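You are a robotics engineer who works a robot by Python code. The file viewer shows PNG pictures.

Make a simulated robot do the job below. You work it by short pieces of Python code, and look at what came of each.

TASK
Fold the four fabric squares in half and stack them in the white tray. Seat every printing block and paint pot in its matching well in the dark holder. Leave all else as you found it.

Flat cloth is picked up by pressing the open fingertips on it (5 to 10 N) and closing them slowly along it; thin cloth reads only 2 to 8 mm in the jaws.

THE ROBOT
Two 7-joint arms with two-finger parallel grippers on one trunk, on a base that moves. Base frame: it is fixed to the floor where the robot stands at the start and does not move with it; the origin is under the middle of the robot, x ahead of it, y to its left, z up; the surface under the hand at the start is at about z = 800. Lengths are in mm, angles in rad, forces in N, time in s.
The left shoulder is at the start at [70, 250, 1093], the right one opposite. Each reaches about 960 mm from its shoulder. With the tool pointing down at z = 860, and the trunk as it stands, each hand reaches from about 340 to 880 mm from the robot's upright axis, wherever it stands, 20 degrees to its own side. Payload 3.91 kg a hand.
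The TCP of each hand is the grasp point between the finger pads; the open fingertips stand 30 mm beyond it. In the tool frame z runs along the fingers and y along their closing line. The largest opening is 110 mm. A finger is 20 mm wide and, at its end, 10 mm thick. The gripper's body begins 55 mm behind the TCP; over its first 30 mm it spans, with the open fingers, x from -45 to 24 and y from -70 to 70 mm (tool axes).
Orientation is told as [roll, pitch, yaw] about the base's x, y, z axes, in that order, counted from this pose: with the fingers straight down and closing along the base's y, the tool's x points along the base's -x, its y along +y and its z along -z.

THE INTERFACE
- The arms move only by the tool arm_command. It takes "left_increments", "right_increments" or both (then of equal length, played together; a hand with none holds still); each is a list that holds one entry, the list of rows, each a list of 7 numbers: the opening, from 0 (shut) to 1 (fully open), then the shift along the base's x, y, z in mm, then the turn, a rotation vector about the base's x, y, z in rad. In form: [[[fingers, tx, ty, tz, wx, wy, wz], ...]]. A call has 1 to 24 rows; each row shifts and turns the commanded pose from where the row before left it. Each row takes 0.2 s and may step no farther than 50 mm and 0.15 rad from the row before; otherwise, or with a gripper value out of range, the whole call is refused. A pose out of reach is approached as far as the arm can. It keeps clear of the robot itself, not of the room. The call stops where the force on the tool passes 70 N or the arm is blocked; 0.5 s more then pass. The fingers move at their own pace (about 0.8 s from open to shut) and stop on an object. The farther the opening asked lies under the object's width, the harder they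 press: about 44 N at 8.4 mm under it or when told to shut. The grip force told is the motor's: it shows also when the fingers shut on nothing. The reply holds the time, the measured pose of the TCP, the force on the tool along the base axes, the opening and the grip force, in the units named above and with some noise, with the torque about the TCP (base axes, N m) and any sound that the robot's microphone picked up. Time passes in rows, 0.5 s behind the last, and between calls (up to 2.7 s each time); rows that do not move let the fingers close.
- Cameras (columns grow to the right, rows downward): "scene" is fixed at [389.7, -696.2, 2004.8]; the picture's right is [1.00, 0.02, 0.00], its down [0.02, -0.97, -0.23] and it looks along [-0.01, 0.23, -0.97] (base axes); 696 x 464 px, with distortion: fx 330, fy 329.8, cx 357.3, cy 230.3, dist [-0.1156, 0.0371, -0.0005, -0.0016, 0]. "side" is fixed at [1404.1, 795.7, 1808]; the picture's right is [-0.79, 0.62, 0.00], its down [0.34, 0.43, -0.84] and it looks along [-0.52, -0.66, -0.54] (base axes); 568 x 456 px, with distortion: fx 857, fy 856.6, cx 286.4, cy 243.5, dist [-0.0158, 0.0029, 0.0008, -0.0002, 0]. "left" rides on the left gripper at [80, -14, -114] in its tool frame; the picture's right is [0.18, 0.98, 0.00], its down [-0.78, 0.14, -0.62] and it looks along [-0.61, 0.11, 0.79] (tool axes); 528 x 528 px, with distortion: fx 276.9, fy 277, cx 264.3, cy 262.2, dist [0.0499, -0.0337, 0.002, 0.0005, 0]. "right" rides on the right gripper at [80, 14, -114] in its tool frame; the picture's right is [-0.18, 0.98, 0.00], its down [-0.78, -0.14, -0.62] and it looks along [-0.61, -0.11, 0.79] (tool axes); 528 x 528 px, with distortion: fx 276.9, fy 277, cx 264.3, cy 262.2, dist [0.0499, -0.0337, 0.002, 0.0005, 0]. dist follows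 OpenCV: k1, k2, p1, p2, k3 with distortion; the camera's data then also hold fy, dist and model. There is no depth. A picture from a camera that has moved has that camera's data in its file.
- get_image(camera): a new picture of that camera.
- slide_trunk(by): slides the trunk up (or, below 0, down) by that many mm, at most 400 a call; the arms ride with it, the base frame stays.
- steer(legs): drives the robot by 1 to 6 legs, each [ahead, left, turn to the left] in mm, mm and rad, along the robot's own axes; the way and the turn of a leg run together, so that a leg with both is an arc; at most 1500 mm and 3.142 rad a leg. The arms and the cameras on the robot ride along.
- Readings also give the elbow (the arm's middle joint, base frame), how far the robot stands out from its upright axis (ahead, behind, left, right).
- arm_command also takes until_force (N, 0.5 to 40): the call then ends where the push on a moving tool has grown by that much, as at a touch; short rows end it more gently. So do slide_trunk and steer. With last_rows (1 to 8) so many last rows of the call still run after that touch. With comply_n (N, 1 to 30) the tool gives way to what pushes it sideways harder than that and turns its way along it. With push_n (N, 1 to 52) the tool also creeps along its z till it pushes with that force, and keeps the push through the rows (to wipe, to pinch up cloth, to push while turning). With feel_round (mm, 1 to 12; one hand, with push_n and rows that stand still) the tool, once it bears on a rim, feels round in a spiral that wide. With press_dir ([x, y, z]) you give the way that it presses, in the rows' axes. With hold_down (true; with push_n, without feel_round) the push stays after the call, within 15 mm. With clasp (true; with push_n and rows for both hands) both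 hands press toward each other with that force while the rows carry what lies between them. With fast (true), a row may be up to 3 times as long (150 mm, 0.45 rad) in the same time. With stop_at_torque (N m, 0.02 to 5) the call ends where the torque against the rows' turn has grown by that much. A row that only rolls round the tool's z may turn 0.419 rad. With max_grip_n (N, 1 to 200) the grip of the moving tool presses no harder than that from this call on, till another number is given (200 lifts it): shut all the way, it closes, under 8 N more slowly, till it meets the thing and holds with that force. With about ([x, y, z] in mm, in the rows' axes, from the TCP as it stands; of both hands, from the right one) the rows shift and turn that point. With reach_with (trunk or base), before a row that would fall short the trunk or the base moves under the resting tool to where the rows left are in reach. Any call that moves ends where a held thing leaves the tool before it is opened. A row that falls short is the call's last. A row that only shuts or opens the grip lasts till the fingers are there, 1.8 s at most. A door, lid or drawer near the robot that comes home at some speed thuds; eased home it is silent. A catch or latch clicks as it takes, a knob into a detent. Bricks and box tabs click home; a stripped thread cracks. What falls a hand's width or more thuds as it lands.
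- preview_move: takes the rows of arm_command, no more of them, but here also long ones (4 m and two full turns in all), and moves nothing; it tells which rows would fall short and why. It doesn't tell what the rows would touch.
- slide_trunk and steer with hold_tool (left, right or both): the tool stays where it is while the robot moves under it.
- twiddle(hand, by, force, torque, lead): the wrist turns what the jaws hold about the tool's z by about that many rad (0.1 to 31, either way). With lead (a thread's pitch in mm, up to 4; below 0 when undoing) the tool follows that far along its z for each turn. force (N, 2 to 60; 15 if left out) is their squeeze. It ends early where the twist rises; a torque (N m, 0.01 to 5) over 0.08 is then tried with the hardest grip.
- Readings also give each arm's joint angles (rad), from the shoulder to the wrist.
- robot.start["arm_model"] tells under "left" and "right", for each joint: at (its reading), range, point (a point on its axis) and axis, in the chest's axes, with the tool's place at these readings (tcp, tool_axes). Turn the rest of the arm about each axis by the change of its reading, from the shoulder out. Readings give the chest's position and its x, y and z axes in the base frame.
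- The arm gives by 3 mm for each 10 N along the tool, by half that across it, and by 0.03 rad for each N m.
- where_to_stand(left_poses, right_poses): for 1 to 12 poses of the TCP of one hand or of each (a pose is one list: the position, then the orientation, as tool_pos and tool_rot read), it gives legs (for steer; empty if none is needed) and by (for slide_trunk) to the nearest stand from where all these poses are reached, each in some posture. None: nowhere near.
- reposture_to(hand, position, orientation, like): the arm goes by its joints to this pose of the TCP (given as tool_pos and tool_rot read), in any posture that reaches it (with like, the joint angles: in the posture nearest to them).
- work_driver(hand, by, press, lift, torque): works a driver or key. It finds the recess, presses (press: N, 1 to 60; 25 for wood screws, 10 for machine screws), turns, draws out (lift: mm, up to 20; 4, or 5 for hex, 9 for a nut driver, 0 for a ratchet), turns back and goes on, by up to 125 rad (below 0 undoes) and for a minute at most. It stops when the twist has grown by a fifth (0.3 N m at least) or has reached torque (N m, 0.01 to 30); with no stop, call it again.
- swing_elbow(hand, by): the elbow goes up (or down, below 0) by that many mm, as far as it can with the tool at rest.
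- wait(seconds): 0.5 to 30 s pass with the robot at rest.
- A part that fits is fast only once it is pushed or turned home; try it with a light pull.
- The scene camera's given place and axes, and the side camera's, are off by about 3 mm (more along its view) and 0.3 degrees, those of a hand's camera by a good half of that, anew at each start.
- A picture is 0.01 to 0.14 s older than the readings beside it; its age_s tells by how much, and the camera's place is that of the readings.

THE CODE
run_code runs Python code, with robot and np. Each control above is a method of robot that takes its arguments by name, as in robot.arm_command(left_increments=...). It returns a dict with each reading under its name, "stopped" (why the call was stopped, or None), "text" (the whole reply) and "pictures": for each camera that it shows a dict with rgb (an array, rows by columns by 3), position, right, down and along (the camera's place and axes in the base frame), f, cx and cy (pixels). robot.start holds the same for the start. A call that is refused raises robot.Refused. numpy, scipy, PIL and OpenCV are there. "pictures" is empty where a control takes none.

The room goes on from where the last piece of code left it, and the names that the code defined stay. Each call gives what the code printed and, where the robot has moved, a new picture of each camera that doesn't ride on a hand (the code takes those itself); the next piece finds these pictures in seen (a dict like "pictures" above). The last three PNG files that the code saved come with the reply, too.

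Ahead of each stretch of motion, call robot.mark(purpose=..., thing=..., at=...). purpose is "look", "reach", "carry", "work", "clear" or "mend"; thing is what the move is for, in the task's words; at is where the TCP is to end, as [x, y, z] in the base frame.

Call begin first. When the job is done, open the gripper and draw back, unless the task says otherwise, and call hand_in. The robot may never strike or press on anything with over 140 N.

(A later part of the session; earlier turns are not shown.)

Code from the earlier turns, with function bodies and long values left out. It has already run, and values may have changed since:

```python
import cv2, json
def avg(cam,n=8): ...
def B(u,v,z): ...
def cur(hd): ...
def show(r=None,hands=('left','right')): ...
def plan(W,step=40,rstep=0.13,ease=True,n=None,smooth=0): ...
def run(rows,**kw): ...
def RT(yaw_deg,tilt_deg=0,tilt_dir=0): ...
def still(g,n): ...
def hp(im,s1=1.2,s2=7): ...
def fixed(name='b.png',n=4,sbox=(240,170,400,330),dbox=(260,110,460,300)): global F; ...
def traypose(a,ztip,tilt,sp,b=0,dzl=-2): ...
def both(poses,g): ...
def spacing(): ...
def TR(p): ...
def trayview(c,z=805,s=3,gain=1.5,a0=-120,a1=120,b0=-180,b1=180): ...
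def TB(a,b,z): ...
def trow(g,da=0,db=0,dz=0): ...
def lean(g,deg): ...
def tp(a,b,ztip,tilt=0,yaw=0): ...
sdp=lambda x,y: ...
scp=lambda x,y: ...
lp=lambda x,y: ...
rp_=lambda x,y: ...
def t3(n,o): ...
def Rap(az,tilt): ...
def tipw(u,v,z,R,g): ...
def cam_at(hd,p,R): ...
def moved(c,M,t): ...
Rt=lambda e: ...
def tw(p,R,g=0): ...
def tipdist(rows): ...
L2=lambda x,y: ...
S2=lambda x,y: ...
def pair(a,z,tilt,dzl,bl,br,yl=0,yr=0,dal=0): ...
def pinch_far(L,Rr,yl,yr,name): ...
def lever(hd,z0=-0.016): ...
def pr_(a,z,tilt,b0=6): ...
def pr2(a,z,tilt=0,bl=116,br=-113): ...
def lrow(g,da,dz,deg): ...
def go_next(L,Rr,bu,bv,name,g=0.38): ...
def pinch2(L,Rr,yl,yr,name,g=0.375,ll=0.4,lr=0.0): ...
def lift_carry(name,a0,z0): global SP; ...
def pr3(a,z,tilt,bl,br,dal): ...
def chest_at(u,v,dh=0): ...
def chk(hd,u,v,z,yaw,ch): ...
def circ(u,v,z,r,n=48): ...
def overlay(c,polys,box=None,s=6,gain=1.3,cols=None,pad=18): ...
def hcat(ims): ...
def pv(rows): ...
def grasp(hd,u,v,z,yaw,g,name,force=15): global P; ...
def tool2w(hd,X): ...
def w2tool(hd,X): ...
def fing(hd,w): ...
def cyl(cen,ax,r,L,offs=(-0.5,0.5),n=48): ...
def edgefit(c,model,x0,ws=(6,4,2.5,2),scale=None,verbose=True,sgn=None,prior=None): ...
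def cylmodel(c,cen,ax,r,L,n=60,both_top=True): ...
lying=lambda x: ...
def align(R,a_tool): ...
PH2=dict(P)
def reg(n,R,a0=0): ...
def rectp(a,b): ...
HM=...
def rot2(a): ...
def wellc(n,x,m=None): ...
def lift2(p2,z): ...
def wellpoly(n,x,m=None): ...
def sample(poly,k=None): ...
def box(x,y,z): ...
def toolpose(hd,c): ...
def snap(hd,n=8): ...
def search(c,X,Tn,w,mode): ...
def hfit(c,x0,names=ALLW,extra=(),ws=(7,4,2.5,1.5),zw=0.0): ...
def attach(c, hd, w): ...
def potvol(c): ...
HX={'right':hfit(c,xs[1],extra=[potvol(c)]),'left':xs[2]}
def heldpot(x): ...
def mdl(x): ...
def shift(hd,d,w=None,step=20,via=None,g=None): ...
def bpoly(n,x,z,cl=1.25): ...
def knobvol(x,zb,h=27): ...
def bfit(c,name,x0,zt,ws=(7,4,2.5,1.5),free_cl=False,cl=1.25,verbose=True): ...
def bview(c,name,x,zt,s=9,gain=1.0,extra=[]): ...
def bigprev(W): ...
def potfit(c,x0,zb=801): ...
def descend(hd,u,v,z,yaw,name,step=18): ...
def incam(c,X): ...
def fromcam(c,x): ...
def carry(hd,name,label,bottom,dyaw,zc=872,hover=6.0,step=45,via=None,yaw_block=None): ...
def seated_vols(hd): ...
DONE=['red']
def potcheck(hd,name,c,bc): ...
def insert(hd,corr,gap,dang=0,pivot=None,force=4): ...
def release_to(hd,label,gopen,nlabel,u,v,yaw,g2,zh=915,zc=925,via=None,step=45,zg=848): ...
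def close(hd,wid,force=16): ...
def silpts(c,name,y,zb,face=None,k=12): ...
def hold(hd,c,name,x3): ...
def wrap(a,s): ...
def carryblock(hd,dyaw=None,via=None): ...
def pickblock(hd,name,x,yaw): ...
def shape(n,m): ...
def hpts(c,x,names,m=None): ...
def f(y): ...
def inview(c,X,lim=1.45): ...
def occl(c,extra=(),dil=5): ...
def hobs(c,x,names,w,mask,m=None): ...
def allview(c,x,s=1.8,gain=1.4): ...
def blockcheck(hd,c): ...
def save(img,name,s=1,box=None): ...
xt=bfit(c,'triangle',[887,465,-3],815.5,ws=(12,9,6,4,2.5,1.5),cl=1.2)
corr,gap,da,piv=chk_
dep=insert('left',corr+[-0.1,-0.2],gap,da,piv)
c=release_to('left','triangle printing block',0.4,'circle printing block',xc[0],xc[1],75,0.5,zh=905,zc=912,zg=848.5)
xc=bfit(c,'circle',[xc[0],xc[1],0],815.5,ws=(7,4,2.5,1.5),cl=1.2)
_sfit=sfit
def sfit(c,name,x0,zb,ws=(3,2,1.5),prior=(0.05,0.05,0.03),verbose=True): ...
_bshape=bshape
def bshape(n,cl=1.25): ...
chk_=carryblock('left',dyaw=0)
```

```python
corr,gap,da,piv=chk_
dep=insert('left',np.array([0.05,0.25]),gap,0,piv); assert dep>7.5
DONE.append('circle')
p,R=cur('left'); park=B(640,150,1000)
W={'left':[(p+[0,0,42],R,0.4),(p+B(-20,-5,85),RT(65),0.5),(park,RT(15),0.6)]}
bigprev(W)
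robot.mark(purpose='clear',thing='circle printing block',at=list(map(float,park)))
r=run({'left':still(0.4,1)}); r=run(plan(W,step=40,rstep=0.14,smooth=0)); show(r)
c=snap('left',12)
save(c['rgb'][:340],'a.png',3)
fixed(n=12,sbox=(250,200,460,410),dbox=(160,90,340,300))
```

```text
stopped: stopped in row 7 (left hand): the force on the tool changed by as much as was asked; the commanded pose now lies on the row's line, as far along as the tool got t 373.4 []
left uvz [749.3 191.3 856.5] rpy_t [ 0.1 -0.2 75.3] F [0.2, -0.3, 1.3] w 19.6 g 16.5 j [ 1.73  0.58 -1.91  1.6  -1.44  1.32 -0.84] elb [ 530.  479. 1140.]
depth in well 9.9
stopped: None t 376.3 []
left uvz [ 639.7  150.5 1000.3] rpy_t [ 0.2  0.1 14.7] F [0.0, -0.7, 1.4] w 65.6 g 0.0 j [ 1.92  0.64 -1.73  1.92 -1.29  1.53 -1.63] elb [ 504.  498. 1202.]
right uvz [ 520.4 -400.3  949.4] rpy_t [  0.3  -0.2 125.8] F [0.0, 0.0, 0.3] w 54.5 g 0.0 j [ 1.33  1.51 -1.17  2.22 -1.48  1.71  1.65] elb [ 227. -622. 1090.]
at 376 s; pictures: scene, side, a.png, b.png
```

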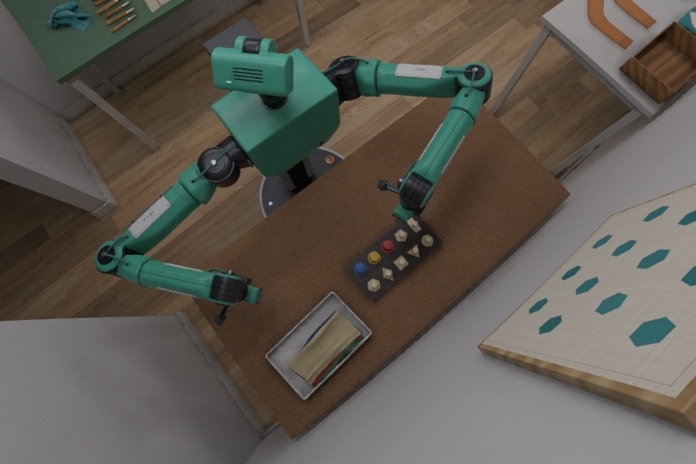

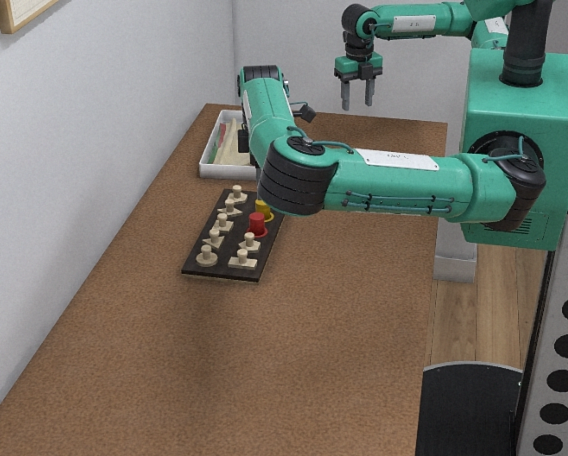

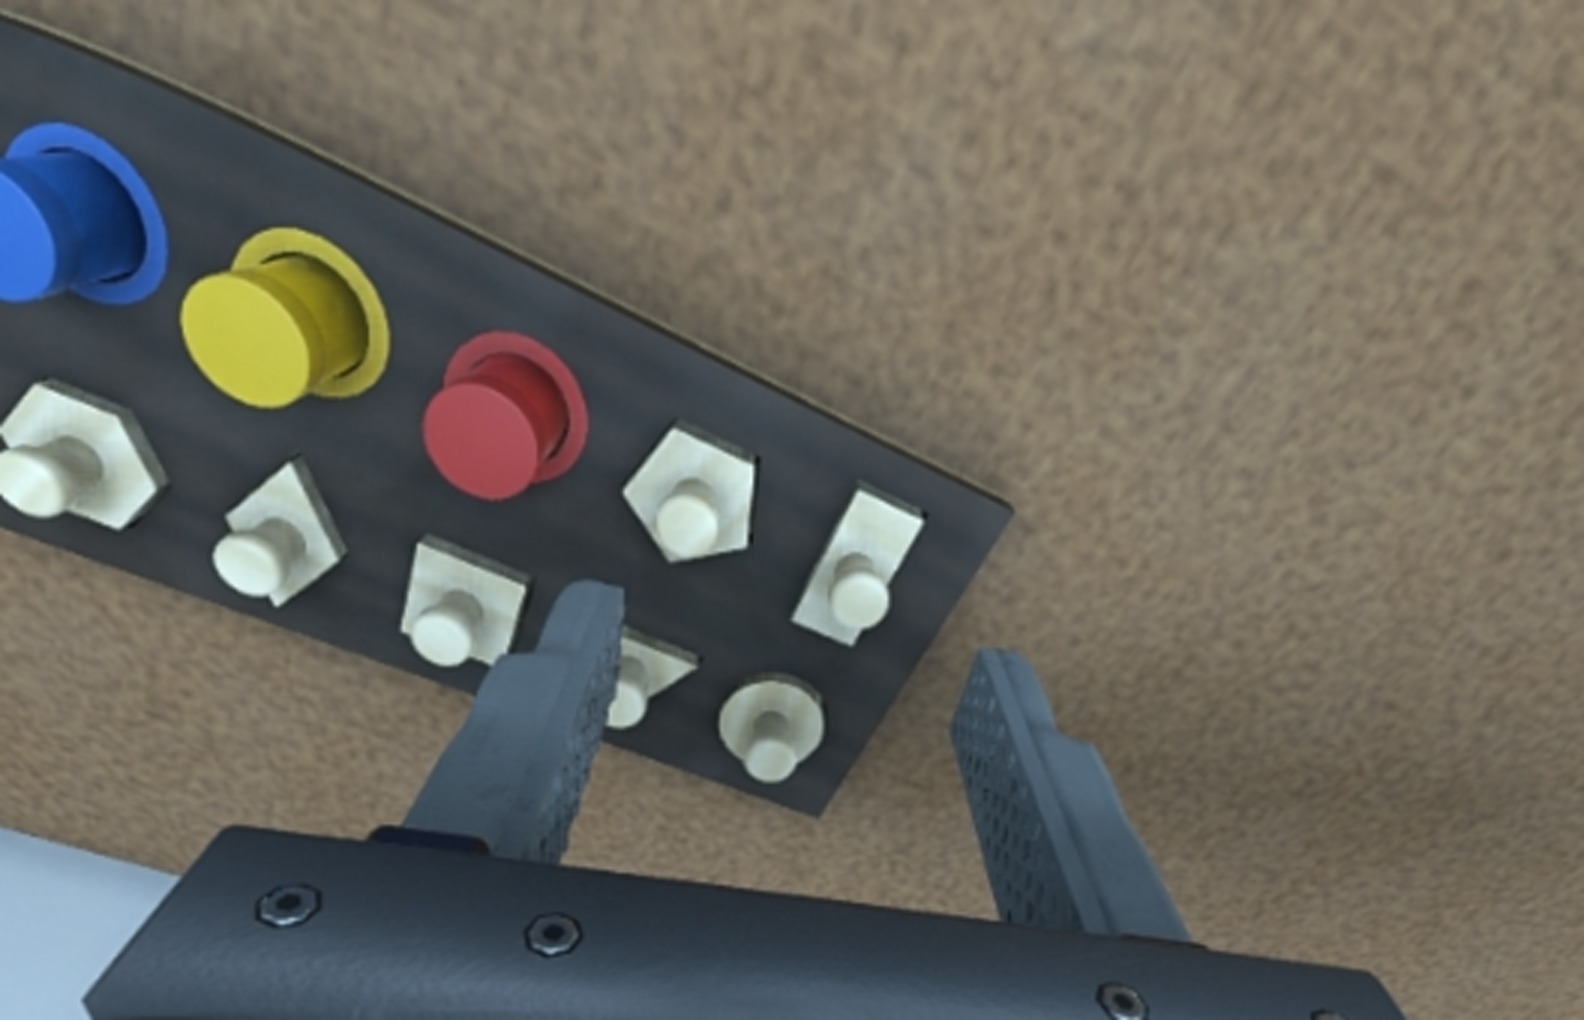

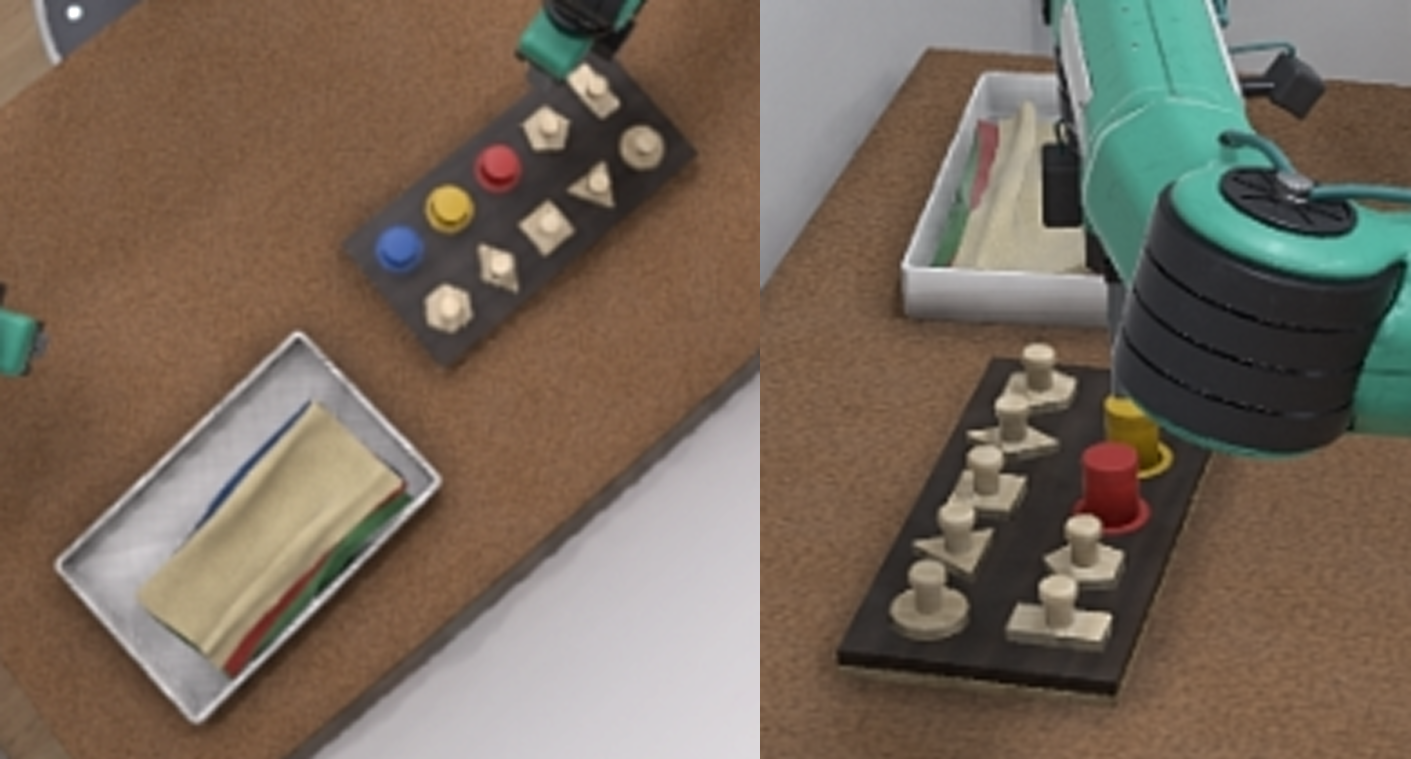

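```python
hx=hfit(c,HX['left'],names=['outline','red_ring','yellow_ring','blue_ring'],extra=seated_vols('left'),zw=1)
pol=[]
for n in DONE:
    w=wellc(n,hx)
    pol.append(circ(*w,hx[3]+37.3,16.15) if n in('red','yellow','blue') else bpoly(n,[*w,hx[2]],hx[3]+4,1.2))
save(overlay(c,pol,box=(0,20,360,290),s=4.5,gain=1.1),'a.png')
F={k:avg(k,16) for k in ['scene','side']}
save(trayview(F['scene'],815,3,1.6),'b.png')
cr=snap('right',8)
save(hcat([cv2.resize(F['side']['rgb'][100:190,190:300],None,fx=8,fy=8,interpolation=cv2.INTER_CUBIC),cr['rgb']]),'c.png')
```

```text
holder [708.71  65.8    0.1  819.44] res 0.26 n 121
at 376 s; pictures: a.png, b.png, c.png
```

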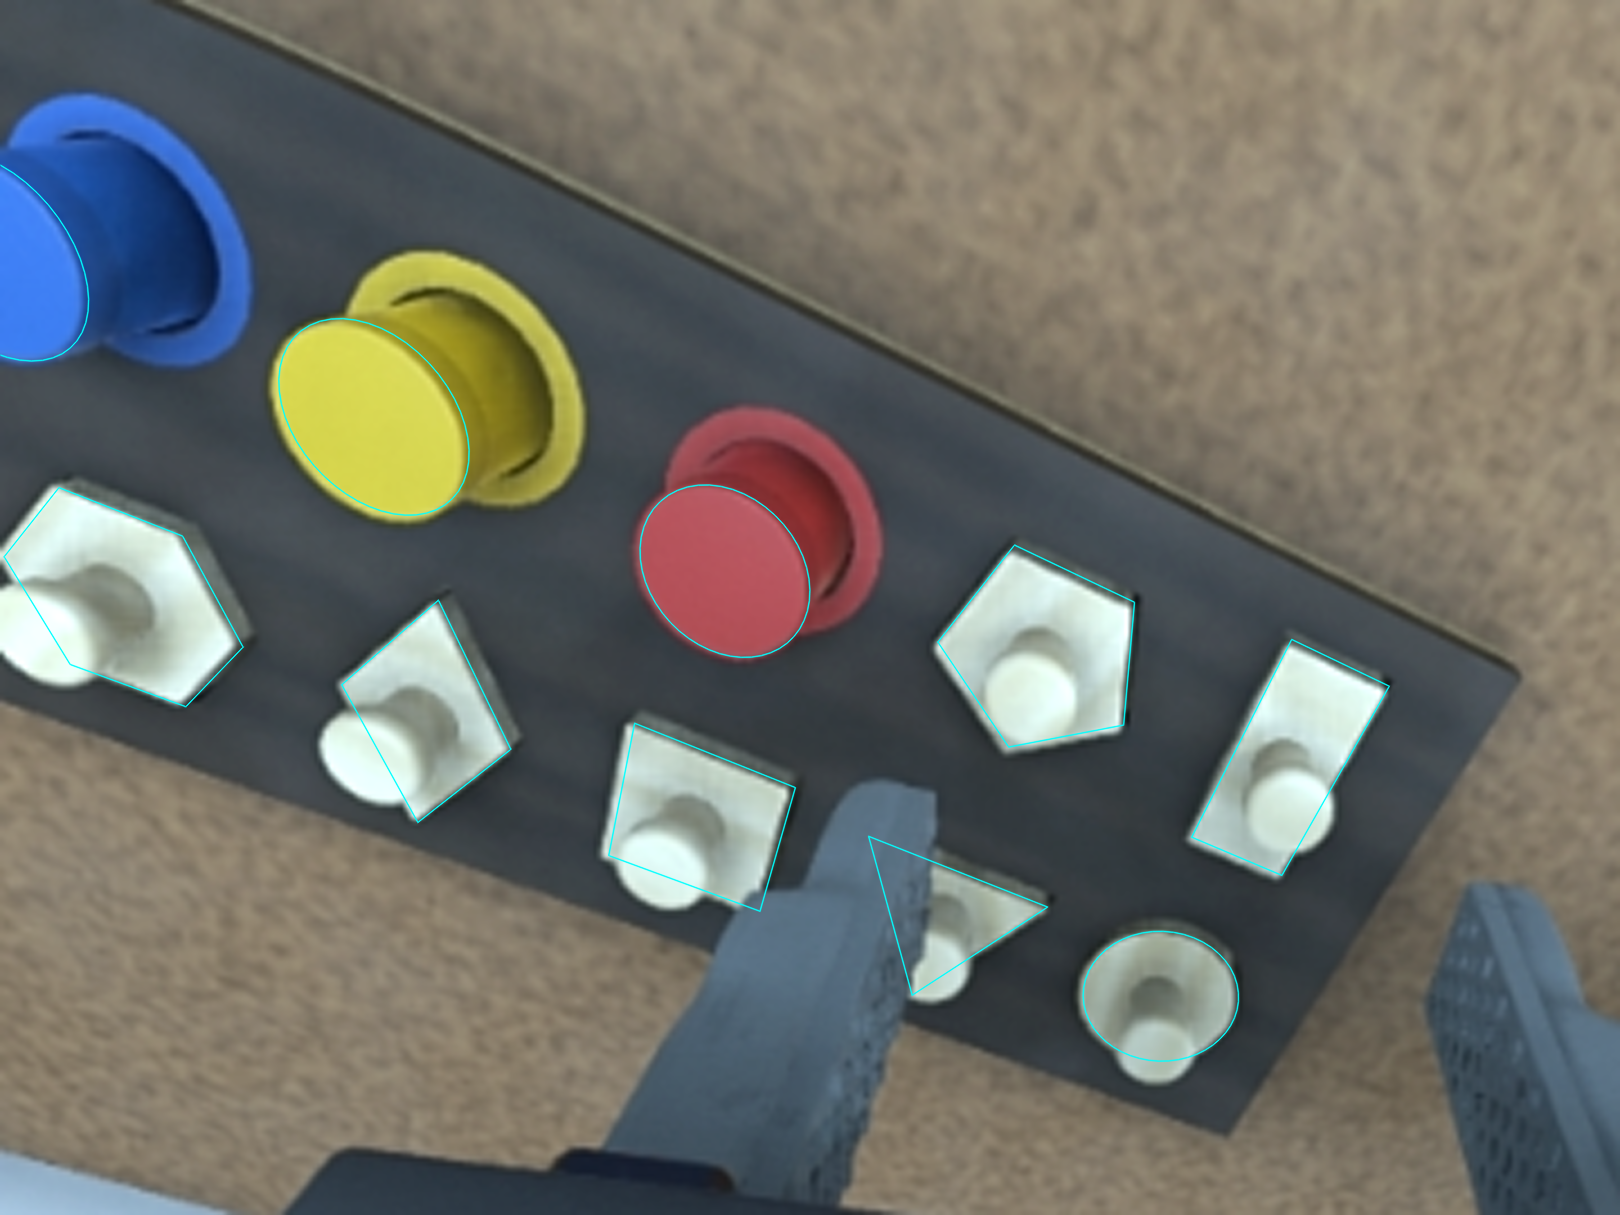

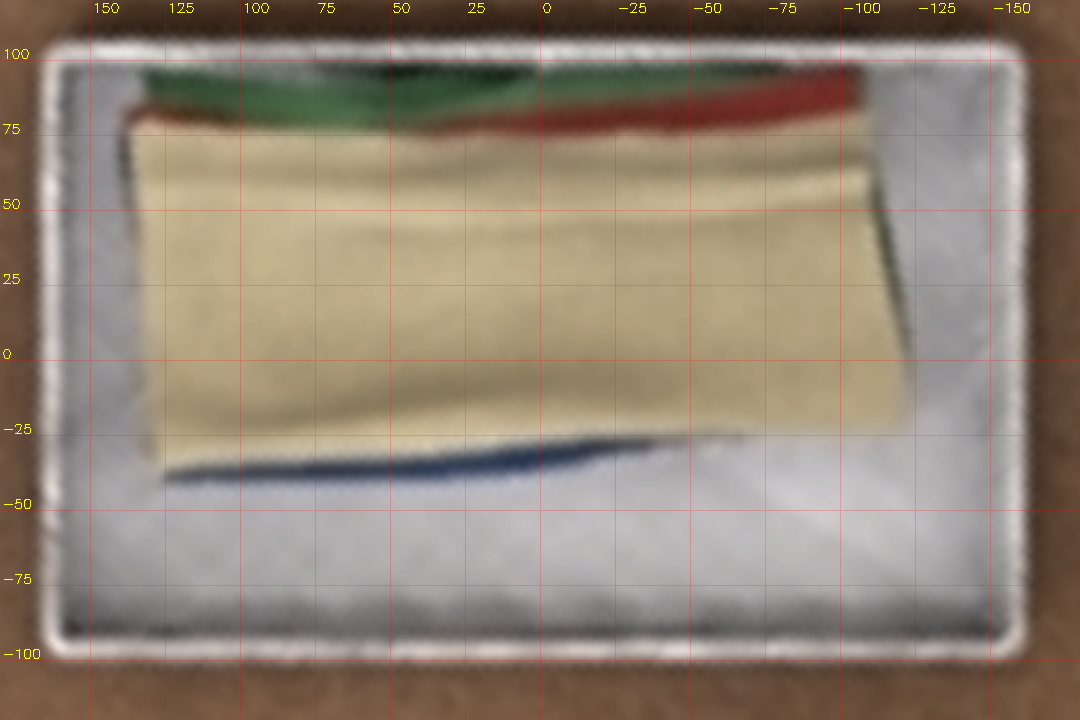

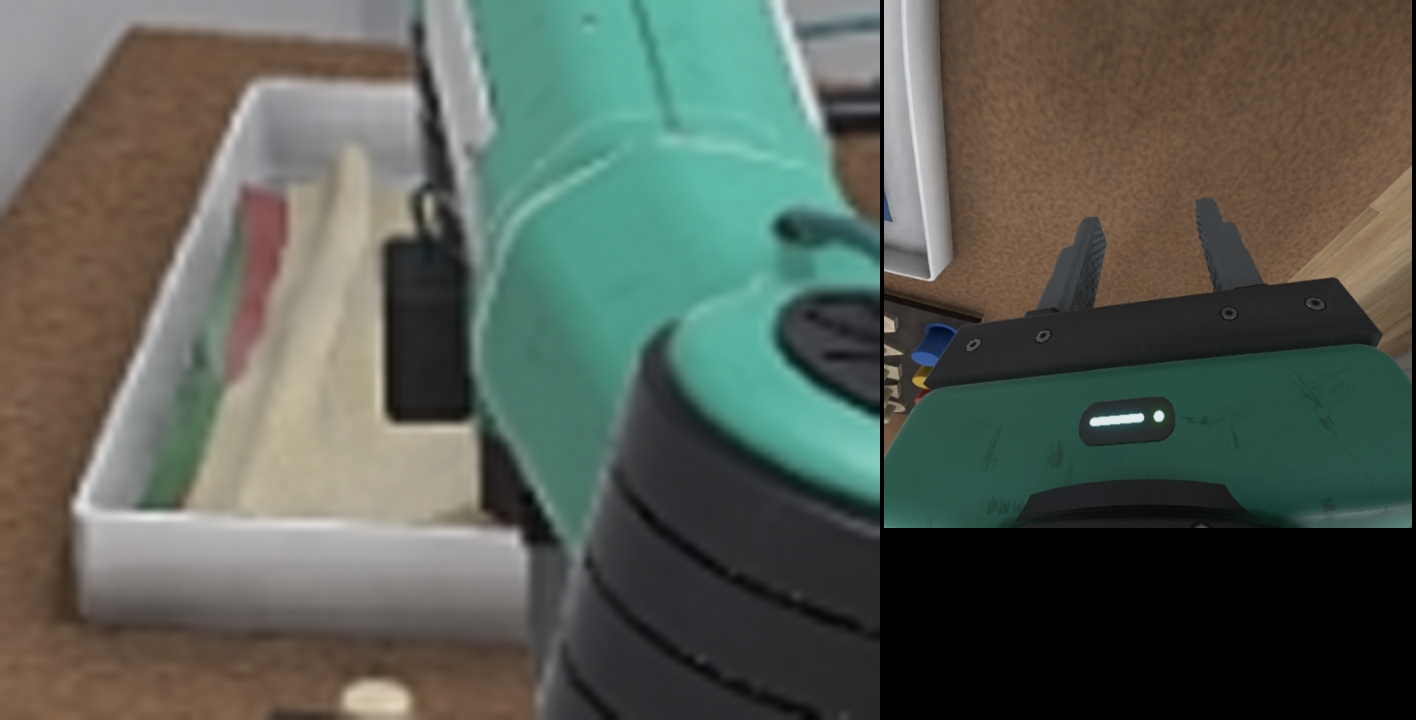

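Request:
hand_in()

```text
Handed in.
```

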